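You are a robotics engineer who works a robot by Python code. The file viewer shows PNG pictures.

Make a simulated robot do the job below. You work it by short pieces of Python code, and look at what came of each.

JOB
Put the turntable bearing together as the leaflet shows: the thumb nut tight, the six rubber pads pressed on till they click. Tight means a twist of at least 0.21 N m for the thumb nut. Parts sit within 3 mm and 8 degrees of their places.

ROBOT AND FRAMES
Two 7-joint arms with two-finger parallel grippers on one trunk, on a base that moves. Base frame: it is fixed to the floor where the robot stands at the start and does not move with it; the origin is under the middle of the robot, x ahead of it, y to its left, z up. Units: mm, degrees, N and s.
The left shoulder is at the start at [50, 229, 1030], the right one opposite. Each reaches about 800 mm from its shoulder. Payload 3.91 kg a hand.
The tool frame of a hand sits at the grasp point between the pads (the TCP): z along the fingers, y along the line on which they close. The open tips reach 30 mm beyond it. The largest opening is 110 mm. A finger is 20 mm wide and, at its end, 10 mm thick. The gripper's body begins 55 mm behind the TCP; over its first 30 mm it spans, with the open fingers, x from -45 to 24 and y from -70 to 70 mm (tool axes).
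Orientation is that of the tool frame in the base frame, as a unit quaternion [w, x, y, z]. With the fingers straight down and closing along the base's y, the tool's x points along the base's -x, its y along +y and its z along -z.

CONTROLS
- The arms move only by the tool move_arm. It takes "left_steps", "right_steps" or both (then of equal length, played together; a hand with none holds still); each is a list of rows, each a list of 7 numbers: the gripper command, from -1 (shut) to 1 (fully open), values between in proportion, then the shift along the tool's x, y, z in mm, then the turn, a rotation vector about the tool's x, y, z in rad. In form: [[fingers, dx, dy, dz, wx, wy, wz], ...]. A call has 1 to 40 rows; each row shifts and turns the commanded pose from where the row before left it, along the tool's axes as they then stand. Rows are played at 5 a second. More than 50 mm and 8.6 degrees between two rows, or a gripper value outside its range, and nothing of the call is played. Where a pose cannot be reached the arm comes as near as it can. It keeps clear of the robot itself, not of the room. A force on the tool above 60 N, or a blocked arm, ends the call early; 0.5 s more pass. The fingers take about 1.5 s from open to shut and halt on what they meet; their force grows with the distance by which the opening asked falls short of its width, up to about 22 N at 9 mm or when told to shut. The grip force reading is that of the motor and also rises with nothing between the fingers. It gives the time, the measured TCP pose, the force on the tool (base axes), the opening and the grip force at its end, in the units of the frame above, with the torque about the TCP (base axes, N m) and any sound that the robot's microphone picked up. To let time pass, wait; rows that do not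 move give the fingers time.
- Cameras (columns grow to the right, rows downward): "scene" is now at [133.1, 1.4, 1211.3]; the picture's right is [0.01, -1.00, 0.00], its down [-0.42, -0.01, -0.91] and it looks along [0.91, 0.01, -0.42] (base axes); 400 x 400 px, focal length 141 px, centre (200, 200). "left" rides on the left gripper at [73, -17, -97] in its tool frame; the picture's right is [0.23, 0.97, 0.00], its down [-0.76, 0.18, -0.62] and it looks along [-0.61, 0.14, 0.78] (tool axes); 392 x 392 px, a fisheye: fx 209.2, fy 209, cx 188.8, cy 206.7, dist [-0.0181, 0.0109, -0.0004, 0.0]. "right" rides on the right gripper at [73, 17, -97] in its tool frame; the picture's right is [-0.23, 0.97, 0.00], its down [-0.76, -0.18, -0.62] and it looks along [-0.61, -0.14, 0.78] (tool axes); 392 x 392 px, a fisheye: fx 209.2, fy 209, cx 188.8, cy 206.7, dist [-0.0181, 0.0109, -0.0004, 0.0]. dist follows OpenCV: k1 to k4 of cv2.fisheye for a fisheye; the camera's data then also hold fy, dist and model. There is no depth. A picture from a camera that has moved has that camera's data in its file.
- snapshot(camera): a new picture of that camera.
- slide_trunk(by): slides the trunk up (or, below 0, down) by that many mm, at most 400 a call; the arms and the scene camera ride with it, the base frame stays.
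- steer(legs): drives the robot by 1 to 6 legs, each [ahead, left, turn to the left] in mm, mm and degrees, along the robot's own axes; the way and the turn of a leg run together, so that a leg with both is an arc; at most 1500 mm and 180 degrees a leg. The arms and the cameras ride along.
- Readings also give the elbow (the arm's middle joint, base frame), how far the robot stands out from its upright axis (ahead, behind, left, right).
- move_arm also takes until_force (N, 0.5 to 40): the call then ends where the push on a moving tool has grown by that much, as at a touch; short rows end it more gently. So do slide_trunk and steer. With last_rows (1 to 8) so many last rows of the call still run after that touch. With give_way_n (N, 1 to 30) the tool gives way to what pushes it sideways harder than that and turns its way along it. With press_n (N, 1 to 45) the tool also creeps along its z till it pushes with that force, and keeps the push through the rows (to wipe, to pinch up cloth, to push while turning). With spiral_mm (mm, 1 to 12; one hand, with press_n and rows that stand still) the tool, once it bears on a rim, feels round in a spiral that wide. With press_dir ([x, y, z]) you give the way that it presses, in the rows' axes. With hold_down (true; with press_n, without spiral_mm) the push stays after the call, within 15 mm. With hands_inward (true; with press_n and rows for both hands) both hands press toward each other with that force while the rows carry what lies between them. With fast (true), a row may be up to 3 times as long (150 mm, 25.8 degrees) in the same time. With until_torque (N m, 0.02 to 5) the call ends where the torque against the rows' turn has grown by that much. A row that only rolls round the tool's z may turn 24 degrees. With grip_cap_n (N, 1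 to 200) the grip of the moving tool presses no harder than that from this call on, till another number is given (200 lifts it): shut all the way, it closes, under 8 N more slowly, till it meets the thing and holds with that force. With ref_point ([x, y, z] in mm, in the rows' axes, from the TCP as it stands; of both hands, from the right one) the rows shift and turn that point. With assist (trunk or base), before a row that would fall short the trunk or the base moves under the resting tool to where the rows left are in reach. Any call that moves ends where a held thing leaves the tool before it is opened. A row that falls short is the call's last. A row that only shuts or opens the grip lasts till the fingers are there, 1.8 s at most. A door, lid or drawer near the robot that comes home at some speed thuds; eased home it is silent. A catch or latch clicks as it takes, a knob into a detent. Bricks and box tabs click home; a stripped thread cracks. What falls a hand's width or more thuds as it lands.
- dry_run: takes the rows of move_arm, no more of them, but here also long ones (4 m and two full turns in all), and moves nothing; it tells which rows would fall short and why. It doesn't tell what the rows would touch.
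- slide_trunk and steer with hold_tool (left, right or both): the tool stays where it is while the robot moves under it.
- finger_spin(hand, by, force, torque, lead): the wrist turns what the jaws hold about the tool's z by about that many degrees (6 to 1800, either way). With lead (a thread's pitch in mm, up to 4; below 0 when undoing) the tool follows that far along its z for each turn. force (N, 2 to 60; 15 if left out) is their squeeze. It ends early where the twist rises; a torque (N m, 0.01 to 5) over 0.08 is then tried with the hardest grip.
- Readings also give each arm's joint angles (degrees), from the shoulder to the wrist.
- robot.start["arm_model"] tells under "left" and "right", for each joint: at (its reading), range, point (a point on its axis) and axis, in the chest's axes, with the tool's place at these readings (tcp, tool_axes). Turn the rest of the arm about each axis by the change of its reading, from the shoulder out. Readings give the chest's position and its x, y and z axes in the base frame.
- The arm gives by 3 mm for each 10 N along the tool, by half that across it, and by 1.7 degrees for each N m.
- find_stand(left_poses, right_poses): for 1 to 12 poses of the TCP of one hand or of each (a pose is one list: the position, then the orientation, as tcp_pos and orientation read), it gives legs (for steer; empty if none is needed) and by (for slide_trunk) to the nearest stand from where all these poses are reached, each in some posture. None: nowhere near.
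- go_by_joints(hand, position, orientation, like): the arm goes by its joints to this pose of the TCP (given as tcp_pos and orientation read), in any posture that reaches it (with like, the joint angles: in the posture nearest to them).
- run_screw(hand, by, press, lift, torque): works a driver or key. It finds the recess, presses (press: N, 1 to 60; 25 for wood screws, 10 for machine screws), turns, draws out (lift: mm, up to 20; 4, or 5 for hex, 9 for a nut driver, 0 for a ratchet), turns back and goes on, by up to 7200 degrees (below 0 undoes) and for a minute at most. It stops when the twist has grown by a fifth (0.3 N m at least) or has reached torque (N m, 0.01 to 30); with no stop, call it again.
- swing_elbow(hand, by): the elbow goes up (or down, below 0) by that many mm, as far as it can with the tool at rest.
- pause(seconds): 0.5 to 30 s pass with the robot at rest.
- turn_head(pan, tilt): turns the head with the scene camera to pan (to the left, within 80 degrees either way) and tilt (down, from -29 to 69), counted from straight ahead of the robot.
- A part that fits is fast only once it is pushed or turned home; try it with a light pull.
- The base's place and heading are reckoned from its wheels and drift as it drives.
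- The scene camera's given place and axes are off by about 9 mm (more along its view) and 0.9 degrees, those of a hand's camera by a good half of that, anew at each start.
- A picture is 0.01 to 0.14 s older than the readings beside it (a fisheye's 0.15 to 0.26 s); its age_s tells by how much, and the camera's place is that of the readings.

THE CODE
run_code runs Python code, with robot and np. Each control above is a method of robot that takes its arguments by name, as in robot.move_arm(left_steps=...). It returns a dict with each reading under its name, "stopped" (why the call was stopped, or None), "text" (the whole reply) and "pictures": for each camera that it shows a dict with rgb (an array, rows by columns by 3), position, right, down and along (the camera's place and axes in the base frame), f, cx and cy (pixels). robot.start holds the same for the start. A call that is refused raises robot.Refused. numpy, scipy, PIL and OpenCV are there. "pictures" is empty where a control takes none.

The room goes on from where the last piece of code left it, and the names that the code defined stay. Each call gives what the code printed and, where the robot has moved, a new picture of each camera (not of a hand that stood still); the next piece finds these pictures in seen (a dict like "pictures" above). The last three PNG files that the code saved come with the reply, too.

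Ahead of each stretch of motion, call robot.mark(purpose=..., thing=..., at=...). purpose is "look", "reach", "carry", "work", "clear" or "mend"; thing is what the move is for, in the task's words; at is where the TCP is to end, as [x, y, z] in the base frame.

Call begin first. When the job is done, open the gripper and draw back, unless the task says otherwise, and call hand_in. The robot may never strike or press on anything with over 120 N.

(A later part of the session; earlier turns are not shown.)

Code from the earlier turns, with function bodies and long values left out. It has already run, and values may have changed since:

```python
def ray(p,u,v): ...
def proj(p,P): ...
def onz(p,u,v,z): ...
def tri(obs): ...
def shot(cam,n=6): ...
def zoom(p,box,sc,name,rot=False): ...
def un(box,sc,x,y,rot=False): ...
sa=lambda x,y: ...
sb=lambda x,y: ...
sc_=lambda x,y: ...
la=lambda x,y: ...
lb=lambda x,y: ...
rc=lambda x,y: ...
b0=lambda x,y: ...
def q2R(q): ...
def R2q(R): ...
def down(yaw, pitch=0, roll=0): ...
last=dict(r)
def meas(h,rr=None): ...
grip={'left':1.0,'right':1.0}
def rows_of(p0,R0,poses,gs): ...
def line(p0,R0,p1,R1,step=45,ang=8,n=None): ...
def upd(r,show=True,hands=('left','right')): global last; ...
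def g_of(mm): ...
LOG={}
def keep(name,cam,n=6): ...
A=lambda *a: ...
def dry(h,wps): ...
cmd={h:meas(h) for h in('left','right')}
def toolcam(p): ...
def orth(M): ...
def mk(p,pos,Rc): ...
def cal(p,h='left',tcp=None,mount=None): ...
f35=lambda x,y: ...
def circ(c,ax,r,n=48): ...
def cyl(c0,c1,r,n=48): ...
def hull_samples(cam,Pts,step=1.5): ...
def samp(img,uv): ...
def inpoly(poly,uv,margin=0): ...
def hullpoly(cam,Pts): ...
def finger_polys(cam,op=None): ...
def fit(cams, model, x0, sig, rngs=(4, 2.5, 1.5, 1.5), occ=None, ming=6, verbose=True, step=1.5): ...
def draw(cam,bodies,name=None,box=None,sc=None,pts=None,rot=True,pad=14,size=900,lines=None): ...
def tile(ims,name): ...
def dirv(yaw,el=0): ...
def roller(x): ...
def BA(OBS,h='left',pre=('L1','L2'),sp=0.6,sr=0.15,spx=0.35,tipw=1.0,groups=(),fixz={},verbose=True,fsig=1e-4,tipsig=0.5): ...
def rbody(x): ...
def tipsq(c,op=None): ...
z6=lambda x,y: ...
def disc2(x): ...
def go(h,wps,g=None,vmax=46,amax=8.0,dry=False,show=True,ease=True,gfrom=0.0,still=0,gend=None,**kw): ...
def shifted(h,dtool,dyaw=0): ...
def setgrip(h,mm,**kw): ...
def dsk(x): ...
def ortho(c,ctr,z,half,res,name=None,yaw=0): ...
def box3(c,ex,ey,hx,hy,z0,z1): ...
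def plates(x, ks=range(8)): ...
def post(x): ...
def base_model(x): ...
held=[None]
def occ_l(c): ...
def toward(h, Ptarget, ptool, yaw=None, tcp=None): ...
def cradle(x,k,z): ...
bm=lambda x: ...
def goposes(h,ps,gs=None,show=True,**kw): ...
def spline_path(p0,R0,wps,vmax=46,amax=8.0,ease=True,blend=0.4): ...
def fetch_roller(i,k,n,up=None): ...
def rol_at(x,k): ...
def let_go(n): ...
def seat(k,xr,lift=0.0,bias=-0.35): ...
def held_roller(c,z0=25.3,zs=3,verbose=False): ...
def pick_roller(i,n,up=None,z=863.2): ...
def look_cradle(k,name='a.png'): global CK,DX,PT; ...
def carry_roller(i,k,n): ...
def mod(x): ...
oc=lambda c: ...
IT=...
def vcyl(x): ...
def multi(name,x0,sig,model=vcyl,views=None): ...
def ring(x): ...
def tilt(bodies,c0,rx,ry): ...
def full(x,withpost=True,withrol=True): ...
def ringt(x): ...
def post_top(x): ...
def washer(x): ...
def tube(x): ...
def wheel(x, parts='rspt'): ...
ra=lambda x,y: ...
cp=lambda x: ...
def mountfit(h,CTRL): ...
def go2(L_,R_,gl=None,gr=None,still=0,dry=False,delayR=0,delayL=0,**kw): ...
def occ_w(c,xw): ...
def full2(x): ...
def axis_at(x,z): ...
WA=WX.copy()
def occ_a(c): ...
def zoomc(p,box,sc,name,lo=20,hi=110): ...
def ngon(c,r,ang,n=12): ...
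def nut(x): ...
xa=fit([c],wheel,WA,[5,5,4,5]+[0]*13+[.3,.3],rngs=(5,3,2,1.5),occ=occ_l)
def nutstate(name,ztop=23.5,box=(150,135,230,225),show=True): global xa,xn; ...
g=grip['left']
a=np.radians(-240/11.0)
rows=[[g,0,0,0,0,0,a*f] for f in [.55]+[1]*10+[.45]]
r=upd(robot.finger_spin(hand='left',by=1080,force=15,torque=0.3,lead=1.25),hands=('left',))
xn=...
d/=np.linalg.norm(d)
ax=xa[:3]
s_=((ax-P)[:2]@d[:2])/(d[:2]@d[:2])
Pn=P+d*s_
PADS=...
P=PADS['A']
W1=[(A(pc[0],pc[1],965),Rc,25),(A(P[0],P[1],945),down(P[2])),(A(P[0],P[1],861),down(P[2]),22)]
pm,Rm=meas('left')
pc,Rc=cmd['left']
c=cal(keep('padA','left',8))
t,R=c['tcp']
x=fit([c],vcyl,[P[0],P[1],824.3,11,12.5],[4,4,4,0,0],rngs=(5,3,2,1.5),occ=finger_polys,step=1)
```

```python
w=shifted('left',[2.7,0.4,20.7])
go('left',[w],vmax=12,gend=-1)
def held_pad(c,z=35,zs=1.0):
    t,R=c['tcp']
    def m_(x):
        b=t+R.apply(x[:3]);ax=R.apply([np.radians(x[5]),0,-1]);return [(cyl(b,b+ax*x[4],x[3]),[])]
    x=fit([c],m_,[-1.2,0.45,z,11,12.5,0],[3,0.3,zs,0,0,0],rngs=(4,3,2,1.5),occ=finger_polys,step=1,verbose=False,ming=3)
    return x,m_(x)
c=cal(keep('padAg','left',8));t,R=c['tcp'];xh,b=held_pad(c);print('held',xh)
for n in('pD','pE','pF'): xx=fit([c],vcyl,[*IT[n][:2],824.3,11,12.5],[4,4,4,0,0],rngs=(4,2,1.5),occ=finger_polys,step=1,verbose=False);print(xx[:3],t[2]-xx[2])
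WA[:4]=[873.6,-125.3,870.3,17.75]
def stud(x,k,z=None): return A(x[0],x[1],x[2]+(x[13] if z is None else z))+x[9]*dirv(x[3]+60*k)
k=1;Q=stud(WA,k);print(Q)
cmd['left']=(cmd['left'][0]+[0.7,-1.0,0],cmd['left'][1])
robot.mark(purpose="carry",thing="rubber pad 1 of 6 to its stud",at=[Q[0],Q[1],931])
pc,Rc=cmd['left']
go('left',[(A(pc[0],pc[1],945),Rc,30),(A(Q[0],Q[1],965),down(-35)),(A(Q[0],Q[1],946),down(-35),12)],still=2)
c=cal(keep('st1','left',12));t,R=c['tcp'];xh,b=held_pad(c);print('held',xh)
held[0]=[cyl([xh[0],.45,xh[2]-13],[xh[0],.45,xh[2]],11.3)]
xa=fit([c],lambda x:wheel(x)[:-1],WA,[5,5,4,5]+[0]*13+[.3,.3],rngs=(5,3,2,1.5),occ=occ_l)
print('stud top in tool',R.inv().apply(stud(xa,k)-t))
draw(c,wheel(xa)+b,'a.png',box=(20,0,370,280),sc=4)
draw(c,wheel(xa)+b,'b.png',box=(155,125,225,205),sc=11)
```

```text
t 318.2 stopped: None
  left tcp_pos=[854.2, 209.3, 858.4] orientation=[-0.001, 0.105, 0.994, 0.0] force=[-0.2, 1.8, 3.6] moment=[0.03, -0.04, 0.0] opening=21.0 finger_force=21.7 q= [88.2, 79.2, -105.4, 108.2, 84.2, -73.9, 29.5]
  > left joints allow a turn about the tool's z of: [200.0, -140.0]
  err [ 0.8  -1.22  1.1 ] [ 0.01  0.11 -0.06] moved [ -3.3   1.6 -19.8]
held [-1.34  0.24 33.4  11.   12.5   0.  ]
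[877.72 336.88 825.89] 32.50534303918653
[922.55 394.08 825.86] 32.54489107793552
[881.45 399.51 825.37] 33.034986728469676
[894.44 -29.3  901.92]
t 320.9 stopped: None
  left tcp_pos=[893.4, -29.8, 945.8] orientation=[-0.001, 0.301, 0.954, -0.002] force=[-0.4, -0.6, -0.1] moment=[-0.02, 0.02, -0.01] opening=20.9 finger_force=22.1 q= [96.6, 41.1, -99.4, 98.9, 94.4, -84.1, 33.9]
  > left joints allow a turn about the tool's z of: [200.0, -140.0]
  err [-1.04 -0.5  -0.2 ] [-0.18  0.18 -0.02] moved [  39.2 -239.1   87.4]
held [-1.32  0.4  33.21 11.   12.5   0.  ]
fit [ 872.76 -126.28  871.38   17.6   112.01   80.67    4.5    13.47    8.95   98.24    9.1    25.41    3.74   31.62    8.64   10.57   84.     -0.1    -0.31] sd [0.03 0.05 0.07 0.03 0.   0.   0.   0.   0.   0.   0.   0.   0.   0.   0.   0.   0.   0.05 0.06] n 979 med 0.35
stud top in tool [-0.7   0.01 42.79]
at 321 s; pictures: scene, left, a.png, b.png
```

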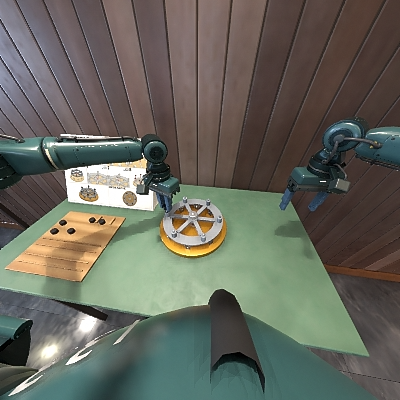

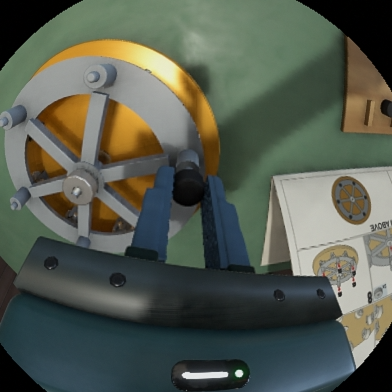

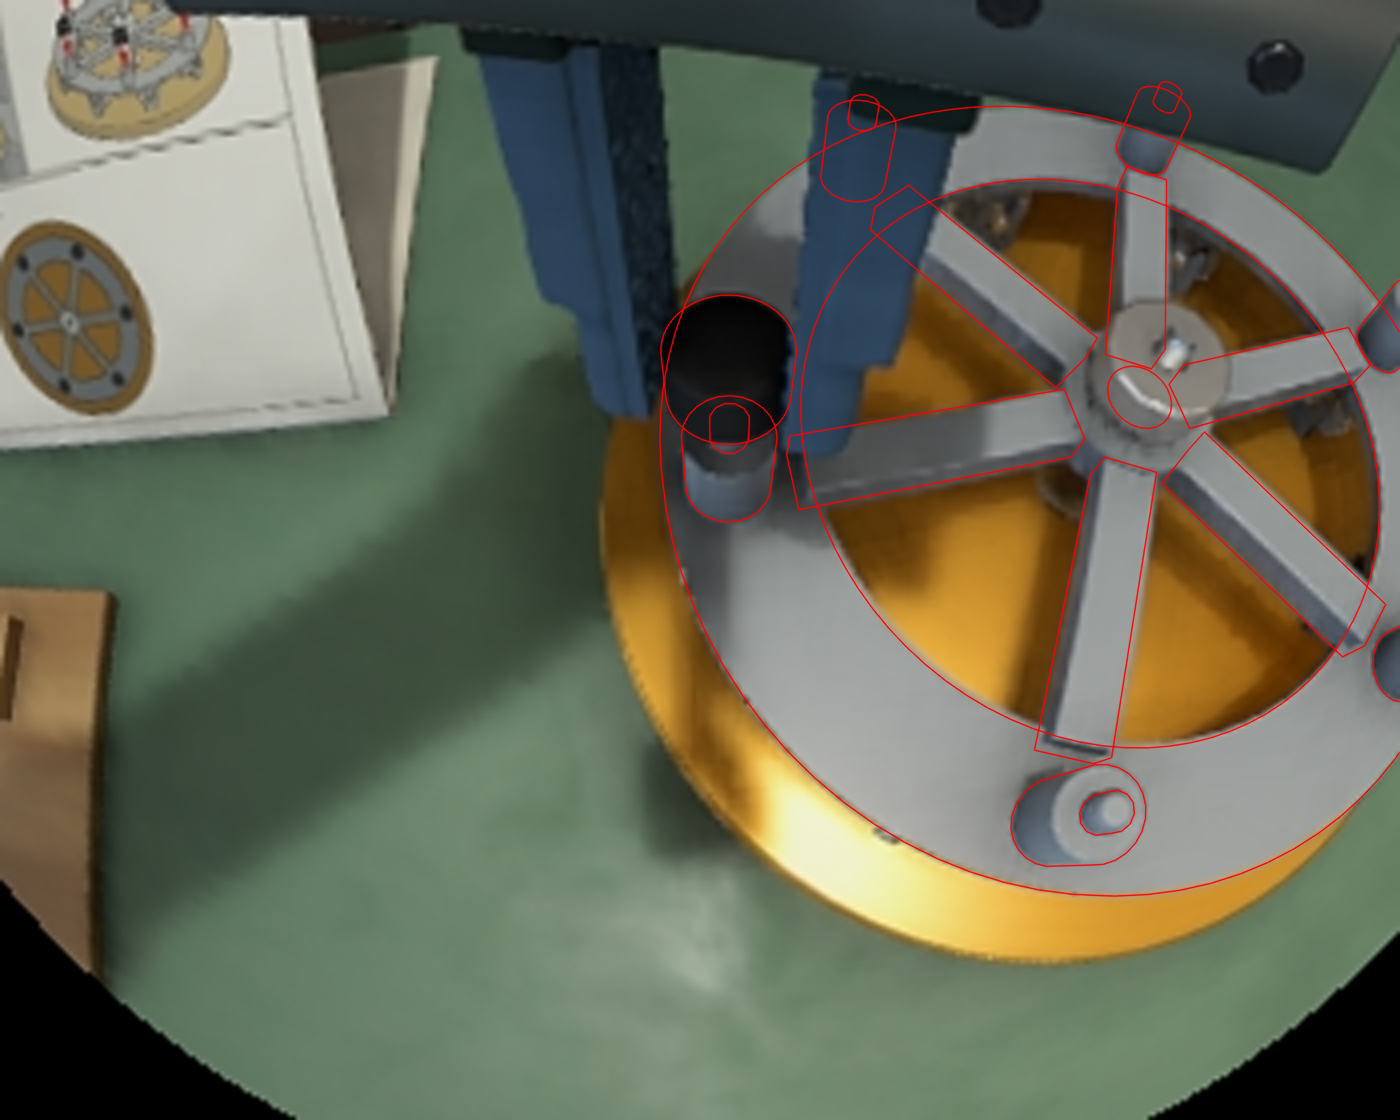

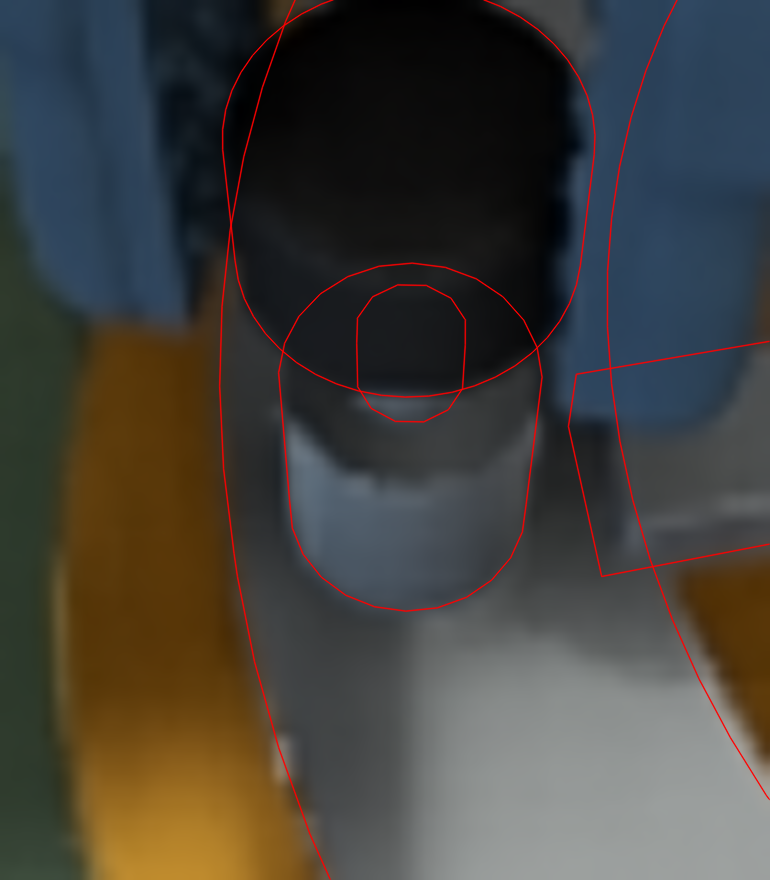

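```python
pc,Rc=cmd['left'];d=R.apply([0.6,-0.4,0])
goposes('left',[(pc+d+[0,0,-z],Rc) for z in(2,5,7.5,9.3,10.7,12,13.2,14.4,15.5,16.5,17.5)],until_force=4)
def padstate(name,k,box=(155,135,225,215)):
    global xa
    c=cal(keep(name,'left',10));t,R=c['tcp'];xh,b=held_pad(c,33.3)
    xa=fit([c],lambda x:wheel(x)[:-1],xa,[5,5,4,5]+[0]*13+[.3,.3],rngs=(4,3,2,1.5),occ=occ_l,verbose=False)
    print('held',xh[:3],'post top in tool',R.inv().apply(stud(xa,k,xa[11])-t),'wheel',xa[:4],xa[17:])
    draw(c,b+wheel(xa,'p')[k:k+1],'b.png',box=box,sc=10);return c
c=padstate('st1t',1)
```

```text
t 323.6 stopped: None
  left tcp_pos=[894.0, -30.0, 928.2] orientation=[-0.001, 0.301, 0.954, -0.002] force=[-0.6, -0.6, 0.8] moment=[0.06, 0.02, -0.01] opening=20.9 finger_force=22.0 q= [95.4, 40.8, -101.3, 98.9, 93.0, -81.6, 34.2]
  > left joints allow a turn about the tool's z of: [200.0, -140.0]
  > heard: snap
  err [ 0.28 -0.72 -0.3 ] [-0.18  0.18 -0.02] moved [  0.6  -0.2 -17.6]
held [-1.48  0.38 33.4 ] post top in tool [-0.83  0.17 32.3 ] wheel [ 873.72 -126.42  870.48   17.68] [-0.51 -0.29]
at 325 s; pictures: scene, left, b.png
```

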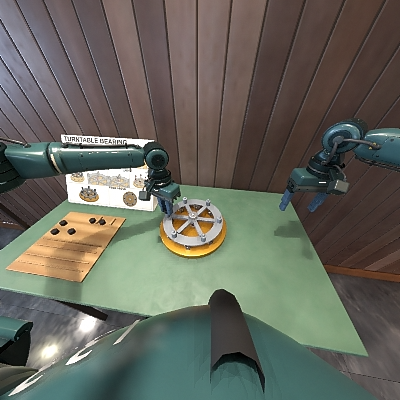

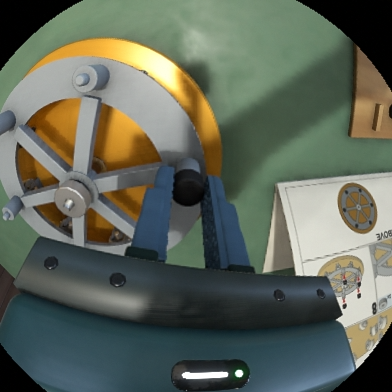

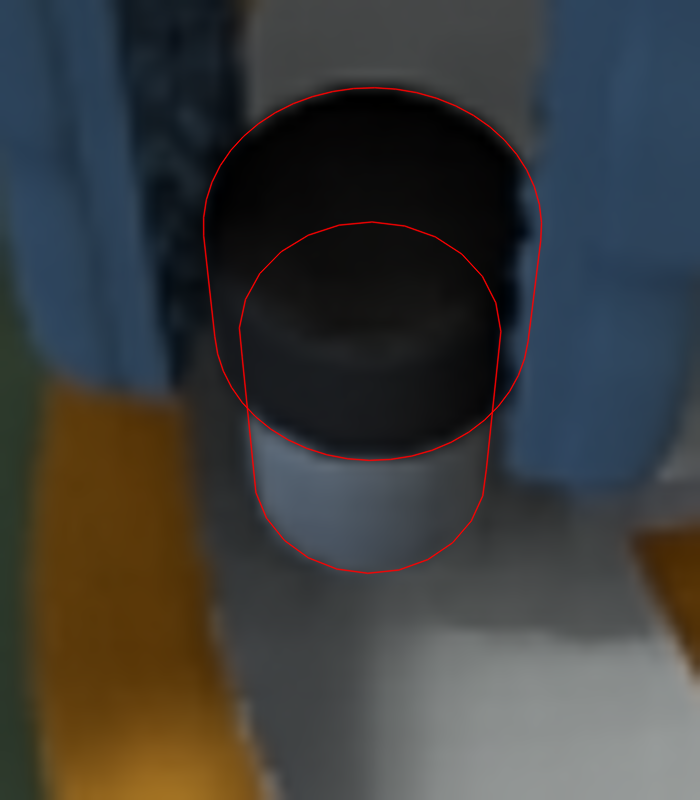

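```python
robot.mark(purpose="work",thing="press rubber pad 1 home and try it",at=[894,-30,928])
pc,Rc=cmd['left'];g=grip['left']
r=upd(robot.move_arm(left_steps=[[g,0,0,1.2,0,0,0],[g,0,0,1.2,0,0,0],[g,0,0,0.6,0,0,0],[g,0,0,0,0,0,0],[g,0,0,0,0,0,0]]),hands=('left',));print(r.get('left_mean force'))
r=upd(robot.move_arm(left_steps=[[g,0,0,-1.8,0,0,0],[g,0,0,-1.6,0,0,0],[g,0,0,-1.2,0,0,0],[g,0,0,0,0,0,0],[g,0,0,0,0,0,0]]),hands=('left',));print(r.get('left_mean force'))
cmd['left']=(pc+[0,0,1.6],Rc)
c=padstate('st1p',1)
```

```text
t 326.1 stopped: None
  left tcp_pos=[894.0, -30.0, 928.1] orientation=[0.0, 0.301, 0.954, -0.002] force=[0.2, 0.8, 6.5] moment=[0.08, 0.03, -0.03] opening=20.9 finger_force=22.0 q= [95.3, 40.8, -101.2, 98.8, 92.9, -81.6, 34.1]
  > left joints allow a turn about the tool's z of: [200.0, -140.0]
[0.04, 0.97, 6.56]
t 327.2 stopped: None
  left tcp_pos=[894.0, -30.0, 928.3] orientation=[-0.001, 0.301, 0.954, -0.002] force=[-0.7, -0.5, -2.4] moment=[0.02, -0.04, -0.01] opening=20.9 finger_force=22.5 q= [95.3, 40.9, -101.1, 98.9, 92.9, -81.7, 34.2]
  > left joints allow a turn about the tool's z of: [200.0, -140.0]
[-0.18, -0.07, -2.11]
held [-1.46  0.38 33.38] post top in tool [-0.8   0.21 32.33] wheel [ 873.72 -126.37  870.55   17.69] [-0.49 -0.31]
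at 327 s; pictures: scene, b.png
```

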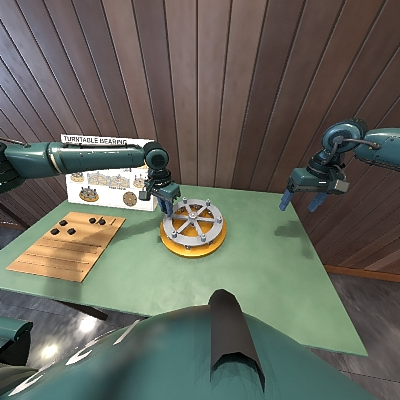

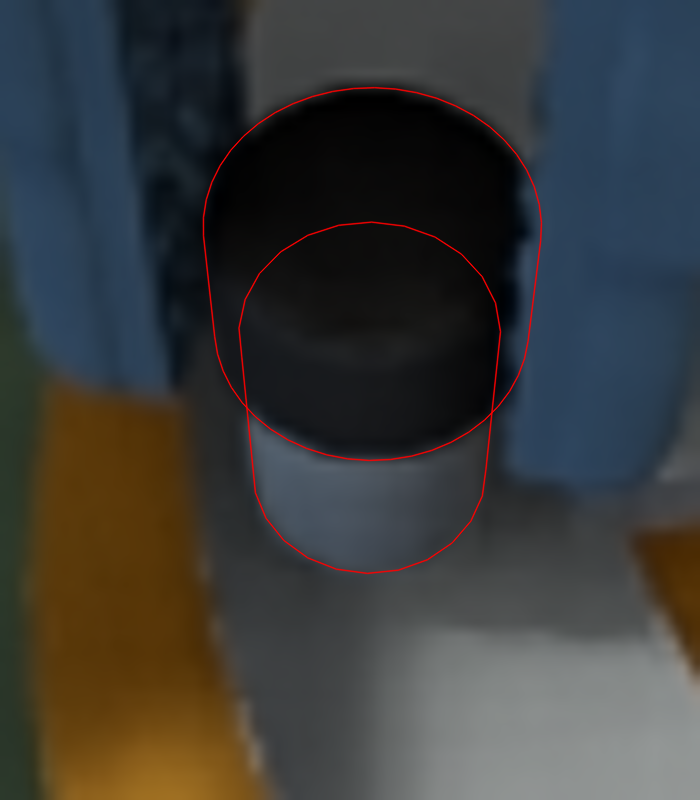

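```python
done=[1]
def fetch_pad(name,k,n,yawp):
    global xa,XH,CK
    P=PADS[name];pc,Rc=cmd['left']
    robot.mark(purpose="clear",thing="rubber pad %d of 6"%(n-1),at=[pc[0],pc[1],962])
    g=g_of(33);upd(robot.move_arm(left_steps=[[g,0,0,0,0,0,0]]),False);grip['left']=g
    tg=A(P[0],P[1],860)-down(P[2]).apply([-1.2,0.45,0])
    robot.mark(purpose="reach",thing="rubber pad %d of 6"%n,at=list(tg))
    go('left',[(A(pc[0],pc[1],968),Rc,25),(A(tg[0],tg[1],950),down(P[2])),(tg,down(P[2]),22)],gend=-1)
    if last['stopped'] or not 19<last['left_opening']<22.5 or last['left_force'][2]>9: raise RuntimeError('grip')
    c=cal(keep('pad%sg'%name,'left',6));xh,b=held_pad(c,34.5,1.5);print('held',xh[:3])
    if xh[2]>39 or abs(xh[0]+1.2)>5: raise RuntimeError('held')
    Q=stud(WA,k);Rp=down(yawp);T=Q+[0,0,9.5]-Rp.apply(xh[:3]);pc,Rc=cmd['left']
    robot.mark(purpose="carry",thing="rubber pad %d of 6 to its stud"%n,at=[T[0],T[1],T[2]-17])
    go('left',[(A(pc[0],pc[1],955),Rc,30),(A(T[0],T[1],972),Rp),(T,Rp,13)],still=2)
    c=cal(keep('st%d'%k,'left',12));t,R=c['tcp'];XH,b=held_pad(c,xh[2],0.7);print('held',XH[:3])
    held[0]=[cyl([XH[0],.45,XH[2]-13],[XH[0],.45,XH[2]],11.3)]
    xa=fit([c],lambda x:wheel(x)[:-1],WA,[5,5,4,5]+[0]*13+[.3,.3],rngs=(6,4,3,2,1.5),occ=occ_p)
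    print('stud top in tool',R.inv().apply(stud(xa,k)-t));CK=c
    draw(c,wheel(xa)[:-1]+b+[vcyl(A(*stud(xa,j,25),11,12.5))[0] for j in done],'a.png',box=(0,0,392,280),sc=3)
    draw(c,wheel(xa,'pt')[:-1]+b,'b.png',box=(155,125,225,205),sc=9)
def occ_p(c): return occ_l(c)+[hullpoly(c,vcyl(A(*stud(WA,j,24),12,15))[0][0]) for j in done]+[hullpoly(c,cyl(WA[:3]+[0,0,12],WA[:3]+[0,0,29],17,24))]
def press_pad(k,n):
    t,R=CK['tcp'];pc,Rc=cmd['left'];g=grip['left']
    d=stud(xa,k,xa[11])-(t+R.apply(XH[:3]));H=-d[2]+1.0;print('shift',d)
    zs=[2,5,H-10,H-8.2,H-6.7,H-5.2,H-3.7,H-2.3,H-1,H+.3,H+1.5,H+2.6]
    robot.mark(purpose="work",thing="press rubber pad %d on till it clicks"%n,at=list(pc+[d[0],d[1],-H]))
    r=goposes('left',[(pc+[d[0],d[1],-z],Rc) for z in zs],until_force=11)
    snapped='snap' in r['text'] or 'click' in r['text']
    if r['stopped'] or not snapped: padstate('st%dt'%k,k);raise RuntimeError('press')
    up=r['left_force'][2]/2.0+1.4;up=float(np.clip(up,2.5,6))
    r=upd(robot.move_arm(left_steps=[[g,0,0,-up*f,0,0,0] for f in(.4,.35,.25,0,0)]),False);print('pull',r.get('left_mean force'),[l for l in r['text'].split('\n') if 'heard' in l])
    cmd['left']=(cmd['left'][0]+[0,0,up],Rc);padstate('st%dp'%k,k);done.append(k)
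fetch_pad('B',2,2,-70)
```

```text
t 332.0 stopped: None
  left tcp_pos=[917.9, 241.7, 859.1] orientation=[-0.002, 0.778, 0.628, -0.002] force=[0.0, 0.4, -1.0] moment=[0.01, -0.01, -0.02] opening=21.1 finger_force=21.7 q= [89.5, 72.2, -105.6, 90.3, 89.8, -74.2, -72.4]
  > left joints allow a turn about the tool's z of: [100.0, -240.0]
  err [ 0.49 -0.57 -0.9 ] [ 0.03  0.32 -0.18] moved [ 24.1 271.  -71.1]
held [-2.49  0.37 34.49]
t 335.5 stopped: None
  left tcp_pos=[799.4, -57.3, 945.6] orientation=[-0.002, 0.573, 0.819, 0.001] force=[-0.6, -0.5, 0.6] moment=[0.0, 0.01, 0.01] opening=21.2 finger_force=21.9 q= [97.9, 40.4, -99.6, 117.4, 93.4, -83.5, 17.9]
  > left joints allow a turn about the tool's z of: [190.0, -150.0]
  err [-0.28 -0.26 -0.32] [0.23 0.12 0.04] moved [-118.5 -299.    86.5]
held [ 6.3  -1.89 23.33]
fit [ 872.74 -126.54  871.12   17.89  112.01   80.67    4.5    13.47    8.95   98.24    9.1    25.41    3.74   31.62    8.64   10.57   84.     -0.41   -0.05] sd [0.06 0.06 0.12 0.06 0.   0.   0.   0.   0.   0.   0.   0.   0.   0.   0.   0.   0.   0.12 0.08] n 440 med 0.24
stud top in tool [-3.51 -0.7  42.84]
at 336 s; pictures: scene, left, a.png, b.png
```

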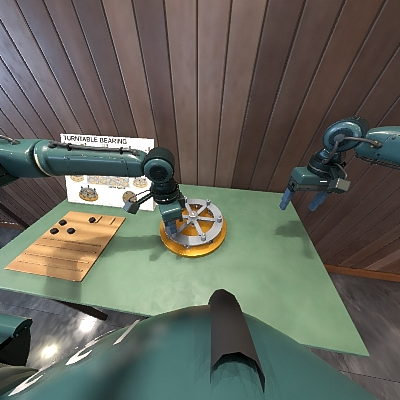

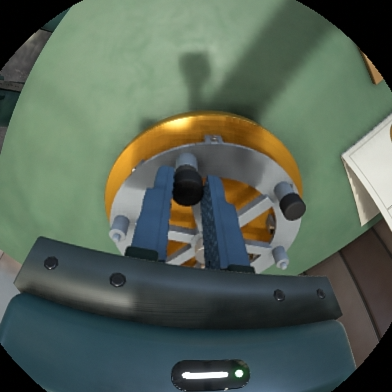

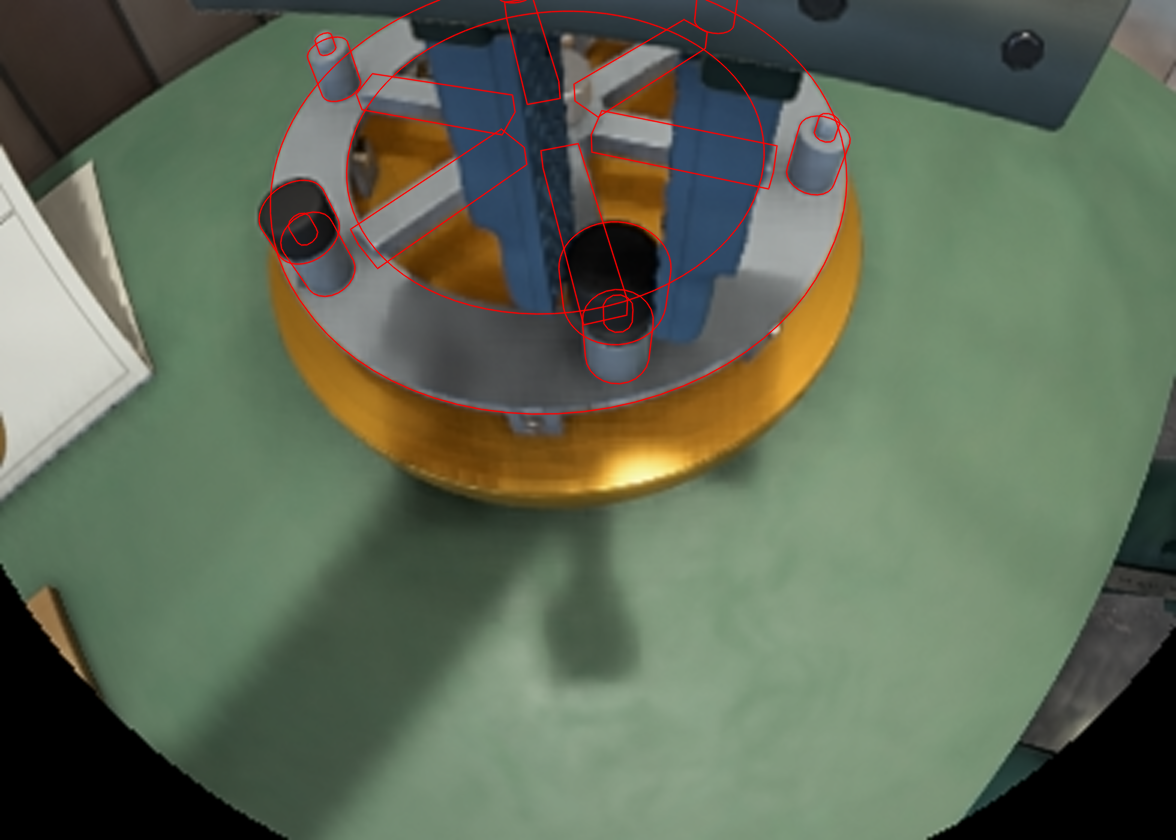

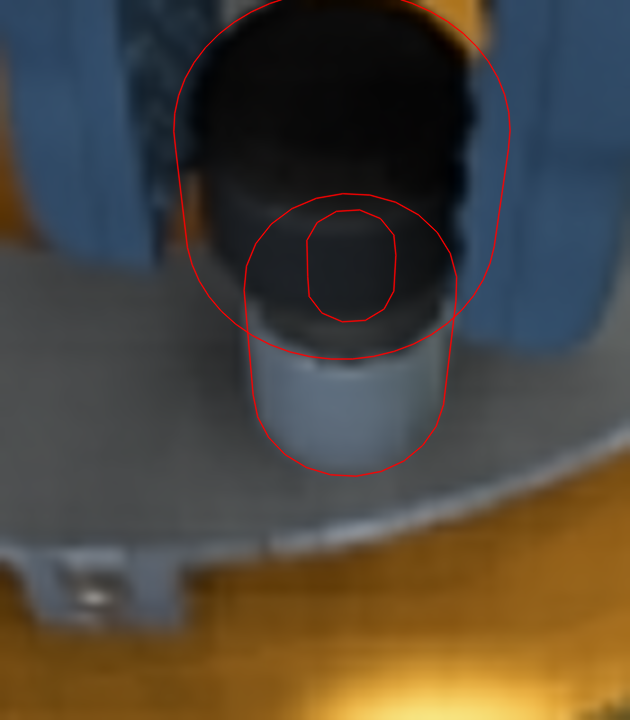

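```python
def check_pad(c,xh):
    t,R=c['tcp']
    def m_(x):
        b=t+R.apply(x[:3]);return [(cyl(b,b+R.apply([0,0,-12.5]),11),[])]
    x=fit([c],m_,xh[:3],[1,0.2,0],rngs=(1.5,1.2),occ=finger_polys,step=1,verbose=False,ming=3)
    return x,m_(x)
xh,_=held_pad(cal(LOG['padBg']),34.5,1.5)
XH,b=check_pad(CK,xh);print(xh[:3],XH)
draw(CK,wheel(xa,'pt')[:-1]+b,'c.png',box=(155,125,225,215),sc=9)
assert abs(XH[0]-xh[0])<0.8
press_pad(2,2)
```

```text
[-2.49  0.37 34.49] [-2.39  0.3  34.49]
shift [ -0.57  -1.37 -14.57]
t 338.1 stopped: None
  left tcp_pos=[799.9, -59.8, 930.8] orientation=[-0.001, 0.573, 0.819, 0.001] force=[-0.2, 1.5, 8.4] moment=[0.02, 0.02, -0.01] opening=21.2 finger_force=21.8 q= [96.1, 40.0, -100.4, 117.2, 91.3, -82.2, 18.3]
  > left joints allow a turn about the tool's z of: [190.0, -150.0]
  > heard: snap
  err [ 0.79 -1.39  3.06] [0.16 0.03 0.04] moved [  0.5  -2.5 -14.8]
pull [0.9, -0.44, -3.26] []
held [-2.58  0.44 34.63] post top in tool [-1.77 -0.17 34.66] wheel [ 872.82 -124.75  872.01   18.14] [-0.21  0.04]
at 339 s; pictures: scene, left, c.png, b.png
```

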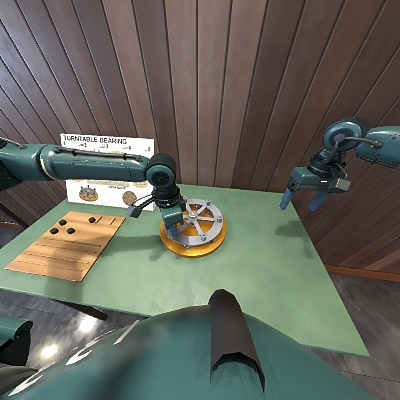

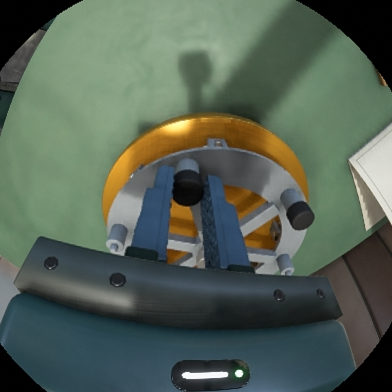

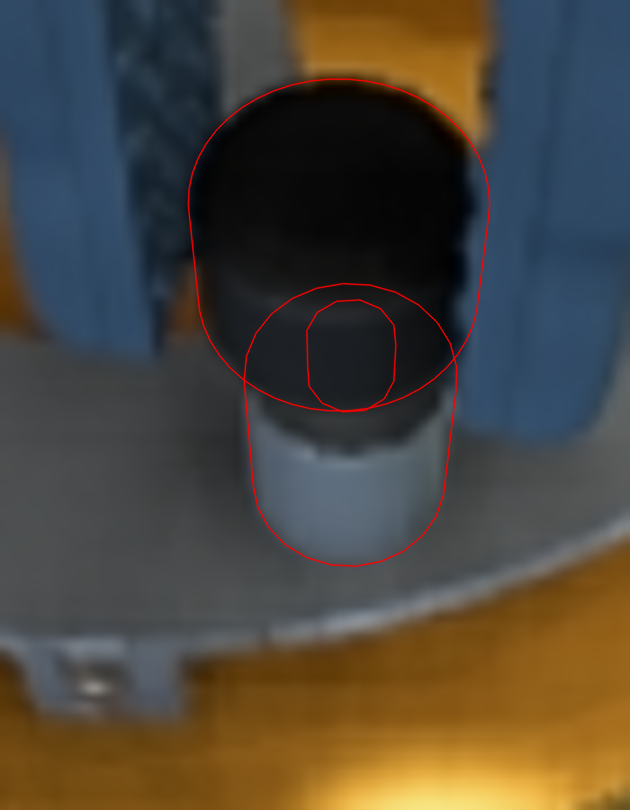

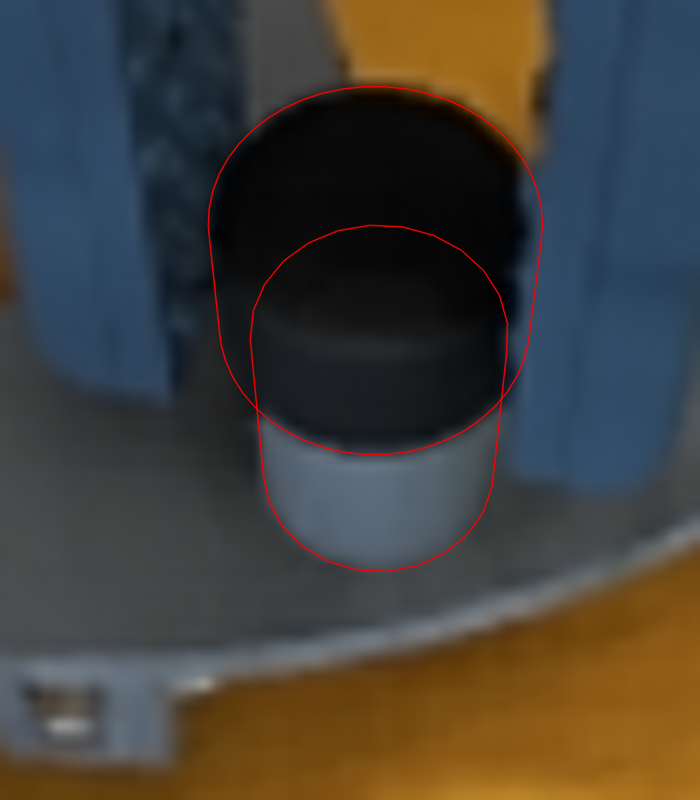

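```python
def fetch_pad(name,k,n,yawp):
    global xa,XH,CK
    P=PADS[name];pc,Rc=cmd['left']
    robot.mark(purpose="clear",thing="rubber pad %d of 6"%(n-1),at=[pc[0],pc[1],962])
    g=g_of(33);upd(robot.move_arm(left_steps=[[g,0,0,0,0,0,0]]),False);grip['left']=g
    tg=A(P[0],P[1],860.3)-down(P[2]).apply([-1.2,0.45,0])
    robot.mark(purpose="reach",thing="rubber pad %d of 6"%n,at=list(tg))
    go('left',[(A(pc[0],pc[1],970),Rc,25),(A(tg[0],tg[1],952),down(P[2])),(tg,down(P[2]),22)],gend=-1)
    if last['stopped'] or not 19<last['left_opening']<22.5 or last['left_force'][2]>9: raise RuntimeError('grip')
    c=cal(keep('pad%sg'%name,'left',6));xh,b=held_pad(c,34.5,1.5);print('held',xh[:3])
    if not 32<xh[2]<39 or abs(xh[0]+1.2)>5: raise RuntimeError('held')
    Q=stud(WA,k);Rp=down(yawp);T=Q+[0,0,10]-Rp.apply(xh[:3]);pc,Rc=cmd['left']
    robot.mark(purpose="carry",thing="rubber pad %d of 6 to its stud"%n,at=[T[0],T[1],T[2]-17])
    go('left',[(A(pc[0],pc[1],957),Rc,30),(A(T[0],T[1],974),Rp),(T,Rp,13)],still=2)
    c=cal(keep('st%d'%k,'left',12));t,R=c['tcp'];XH,b=check_pad(c,xh);print('held',XH[:3])
    held[0]=[cyl([XH[0],.45,XH[2]-13],[XH[0],.45,XH[2]],11.3)]
    xa=fit([c],lambda x:wheel(x)[:-1],WA,[5,5,4,5]+[0]*13+[.3,.3],rngs=(6,4,3,2,1.5),occ=occ_p)
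    print('stud top in tool',R.inv().apply(stud(xa,k)-t));CK=c
    draw(c,wheel(xa)[:-1]+b+[vcyl(A(*stud(xa,j,25),11,12.5))[0] for j in done],'a.png',box=(0,0,392,280),sc=3)
    draw(c,wheel(xa,'pt')[:-1]+b,'c.png',box=(155,125,225,215),sc=9)
WA[:4]=[873.3,-125.8,870.8,17.9]
fetch_pad('C',3,3,-60)
```

```text
t 343.7 stopped: None
  left tcp_pos=[927.4, 285.5, 859.7] orientation=[-0.001, 0.777, 0.629, -0.001] force=[-0.6, 1.7, 0.3] moment=[0.01, 0.0, -0.01] opening=21.3 finger_force=21.8 q= [88.7, 73.8, -104.7, 83.8, 91.4, -74.1, -80.5]
  > left joints allow a turn about the tool's z of: [90.0, -250.0]
  err [-0.91  0.23 -0.6 ] [ 0.02  0.16 -0.02] moved [127.7 344.6 -74.4]
held [ 2.74 -1.   24.98]
Traceback (most recent call last):
  File "code110", line 23, in <module>
    fetch_pad('C',3,3,-60)
    ~~~~~~~~~^^^^^^^^^^^^^
  File "code110", line 12, in fetch_pad
    if not 32<xh[2]<39 or abs(xh[0]+1.2)>5: raise RuntimeError('held')
                                            ^^^^^^^^^^^^^^^^^^^^^^^^^^
RuntimeError: held
at 344 s; pictures: scene, left
```

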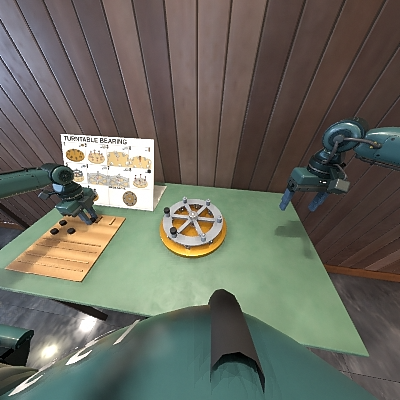

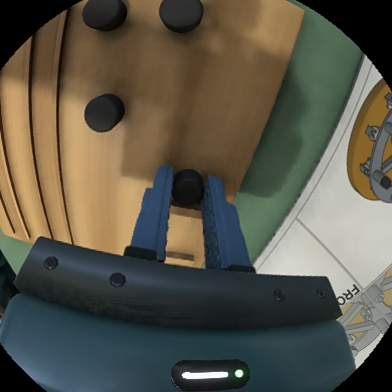

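```python
def pick_measure(name):
    c=cal(keep('pad%sg'%name,'left',8));t,R=c['tcp'];zs=[]
    for n in PADS:
        if n<=name: continue
        x0=A(*PADS[n][:2],824.3,11,12.5);uv=proj(c,vcyl(x0)[0][0])
        if uv.min()<6 or uv.max()>385 or np.hypot(*(uv-[189,207]).T).max()>205 or any(inpoly(pl_,uv[::4]).any() for pl_ in finger_polys(c)): continue
        q=fit([c],vcyl,x0,[4,4,4,0,0],rngs=(5,3,2,1.5),verbose=False,step=1);zs.append(t[2]-q[2])
    z=np.mean(zs) if zs else 34.6;print('board in tool',zs)
    def m_(x):
        b=t+R.apply(x[:3]);return [(cyl(b,b+R.apply([0,0,-12.5]),11),[])]
    x=fit([c],m_,[-1.8,0.4,z+0.3],[2,0.2,0],rngs=(2.5,1.5,1.2),occ=finger_polys,step=1,verbose=False,ming=3)
    draw(c,m_(x),'c.png',box=(155,145,225,225),sc=9);print('held',x);return x
xh=pick_measure('C')
```

```text
board in tool [np.float64(35.76174029649519)]
held [-2.94  0.61 36.06]
at 344 s; pictures: c.png
```

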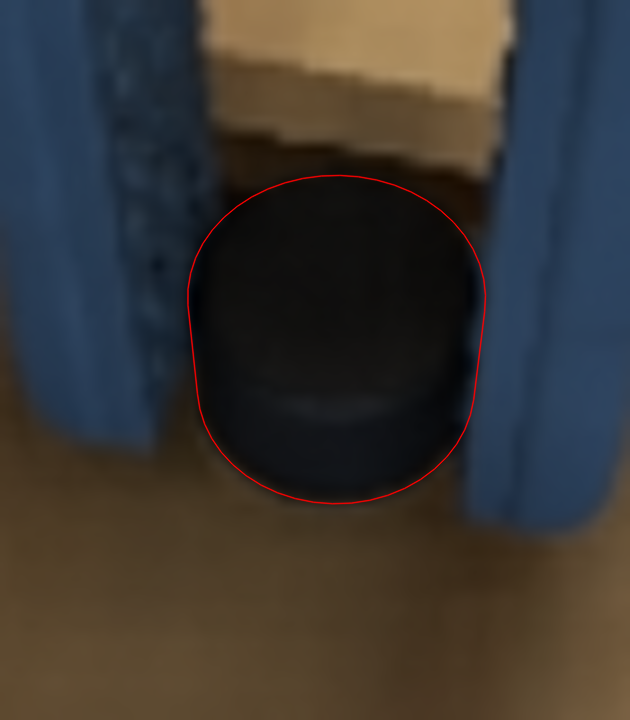

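```python
def pick_pad(name,n):
    P=PADS[name];pc,Rc=cmd['left']
    robot.mark(purpose="clear",thing="rubber pad %d of 6"%(n-1),at=[pc[0],pc[1],962])
    g=g_of(33);upd(robot.move_arm(left_steps=[[g,0,0,0,0,0,0]]),False);grip['left']=g
    tg=A(P[0],P[1],860.0)-down(P[2]).apply([-1.2,0.45,0])
    robot.mark(purpose="reach",thing="rubber pad %d of 6"%n,at=list(tg))
    go('left',[(A(pc[0],pc[1],970),Rc,25),(A(tg[0],tg[1],952),down(P[2])),(tg,down(P[2]),22)],gend=-1)
    if last['stopped'] or not 19<last['left_opening']<22.5 or last['left_force'][2]>9: raise RuntimeError('grip')
    xh=pick_measure(name)
    if not 32<xh[2]<39 or abs(xh[0]+1.2)>4.5: raise RuntimeError('held')
    return xh
def carry_pad(xh,k,n,yawp):
    global xa,XH,CK
    Q=stud(WA,k);Rp=down(yawp);T=Q+[0,0,10]-Rp.apply(xh[:3]);pc,Rc=cmd['left']
    robot.mark(purpose="carry",thing="rubber pad %d of 6 to its stud"%n,at=[T[0],T[1],T[2]-17])
    go('left',[(A(pc[0],pc[1],957),Rc,30),(A(T[0],T[1],974),Rp),(T,Rp,13)],still=2)
    c=cal(keep('st%d'%k,'left',12));t,R=c['tcp'];XH,b=check_pad(c,xh);print('held',XH[:3])
    held[0]=[cyl([XH[0],.45,XH[2]-13],[XH[0],.45,XH[2]],11.3)]
    xa=fit([c],lambda x:wheel(x)[:-1],WA,[5,5,4,5]+[0]*13+[.3,.3],rngs=(6,4,3,2,1.5),occ=occ_p)
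    print('stud top in tool',R.inv().apply(stud(xa,k)-t));CK=c
    draw(c,wheel(xa)[:-1]+b+[vcyl(A(*stud(xa,j,25),11,12.5))[0] for j in done],'a.png',box=(0,0,392,280),sc=3)
    draw(c,wheel(xa,'pt')[:-1]+b,'c.png',box=(155,125,225,215),sc=9)
carry_pad(xh,3,3,-60)
```

```text
t 347.6 stopped: None
  left tcp_pos=[779.3, -154.8, 947.1] orientation=[-0.001, 0.5, 0.866, 0.0] force=[-0.1, -0.4, -0.3] moment=[-0.02, 0.03, 0.04] opening=21.2 finger_force=21.6 q= [98.3, 22.1, -98.8, 108.6, 95.6, -82.2, 37.2]
  > left joints allow a turn about the tool's z of: [210.0, -160.0]
  err [ 1.48 -1.05 -1.39] [ 0.06  0.1  -0.  ] moved [-148.1 -440.3   87.4]
held [-2.96  0.49 36.06]
fit [ 874.48 -126.83  868.87   18.14  112.01   80.67    4.5    13.47    8.95   98.24    9.1    25.41    3.74   31.62    8.64   10.57   84.     -0.03    0.22] sd [0.06 0.04 0.08 0.04 0.   0.   0.   0.   0.   0.   0.   0.   0.   0.   0.   0.   0.   0.06 0.05] n 800 med 0.34
stud top in tool [-3.27  0.32 46.6 ]
at 348 s; pictures: scene, left, a.png, c.png
```

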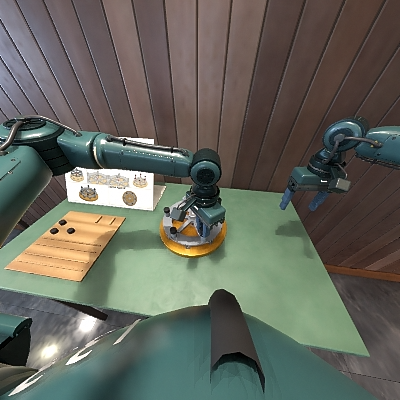

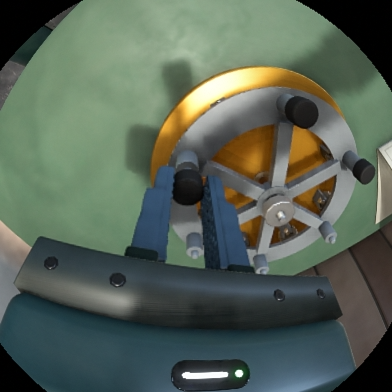

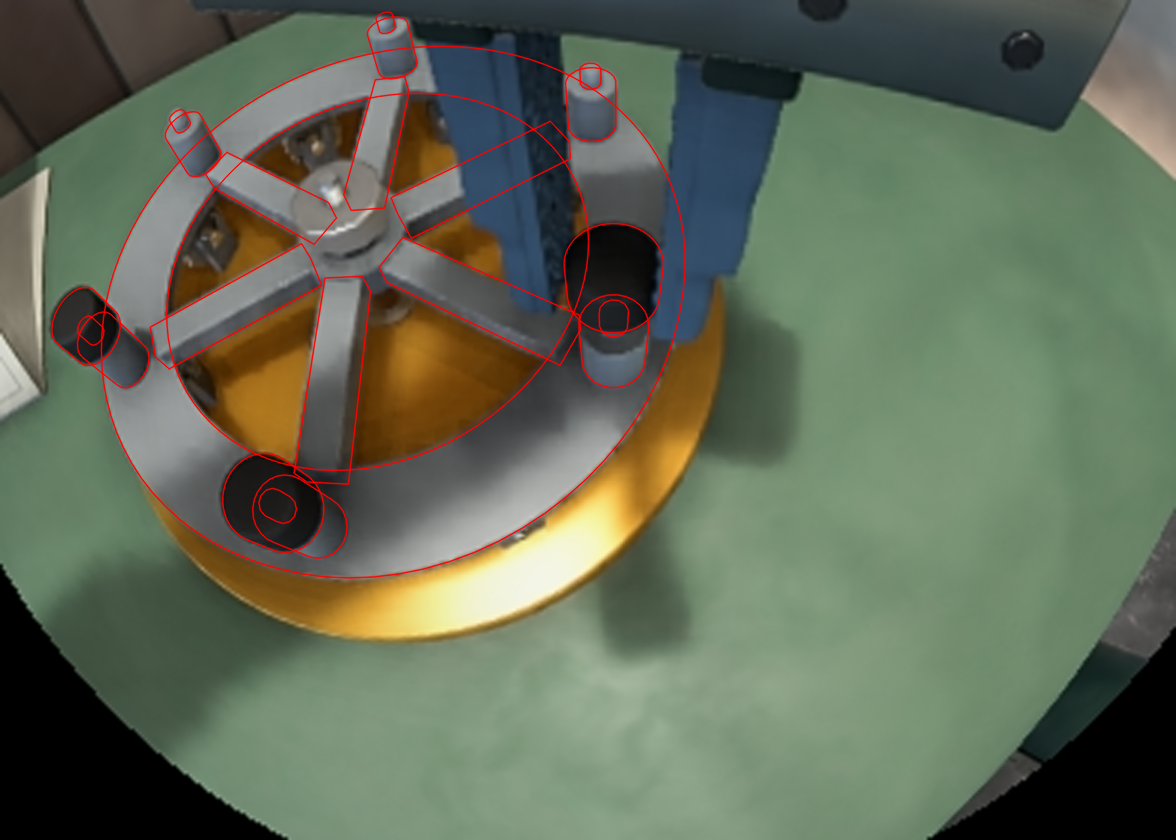

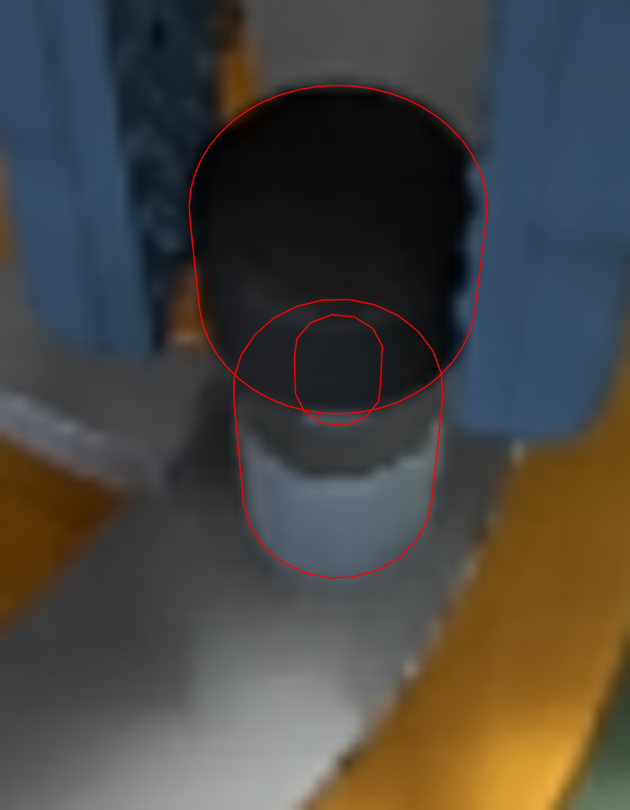

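```python
BI=A(0.5,-0.25,0)
XH=XH[:3]+BI;press_pad(3,3)
assert last['left_mean force'][2]<-1.2
xh=pick_pad('D',4);carry_pad(xh,4,4,-40)
```

```text
shift [  0.45  -0.65 -16.75]
t 350.2 stopped: None
  left tcp_pos=[777.7, -154.8, 931.0] orientation=[0.0, 0.5, 0.866, 0.0] force=[0.4, 1.4, 7.7] moment=[0.0, 0.02, 0.01] opening=21.2 finger_force=22.0 q= [96.3, 21.8, -100.0, 108.2, 93.4, -80.8, 37.3]
  > left joints allow a turn about the tool's z of: [210.0, -130.0]
  > heard: snap
  err [-0.58 -0.4   2.87] [ 0.  0. -0.] moved [ -1.6   0.  -16.1]
pull [0.83, 0.0, -3.35] []
held [-2.37  0.35 34.93] post top in tool [-2.19  0.5  35.32] wheel [ 874.02 -125.93  870.56   17.89] [-0.32  0.33]
t 356.6 stopped: None
  left tcp_pos=[877.0, 337.9, 859.1] orientation=[0.0, 0.104, 0.995, 0.001] force=[-0.2, 1.5, -0.1] moment=[-0.02, 0.01, -0.02] opening=20.9 finger_force=21.8 q= [88.3, 85.4, -104.3, 90.2, 89.7, -74.2, 4.6]
  > left joints allow a turn about the tool's z of: [170.0, -160.0]
  err [-0.43  1.09 -0.9 ] [ 0.11 -0.01  0.07] moved [ 97.9 492.4 -74.9]
board in tool [np.float64(35.22274730873801)]
held [-1.57  0.44 35.52]
t 360.9 stopped: None
  left tcp_pos=[851.8, -222.3, 948.2] orientation=[0.001, 0.342, 0.94, -0.001] force=[0.0, -0.2, -0.9] moment=[0.03, 0.0, -0.05] opening=20.9 finger_force=22.1 q= [95.6, 9.0, -98.1, 81.6, 96.5, -83.6, 43.5]
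  > left joints allow a turn about the tool's z of: [210.0, -130.0]
  err [ 0.58 -1.12  0.25] [-0.15 -0.07  0.01] moved [ -25.2 -560.2   89.1]
held [-1.66  0.49 35.52]
fit [ 873.6  -126.07  870.39   17.84  112.01   80.67    4.5    13.47    8.95   98.24    9.1    25.41    3.74   31.62    8.64   10.57   84.     -0.37    0.07] sd [0.03 0.03 0.06 0.04 0.   0.   0.   0.   0.   0.   0.   0.   0.   0.   0.   0.   0.   0.06 0.05] n 977 med 0.35
stud top in tool [-0.6   0.91 46.19]
at 361 s; pictures: scene, left, b.png, a.png, c.png
```

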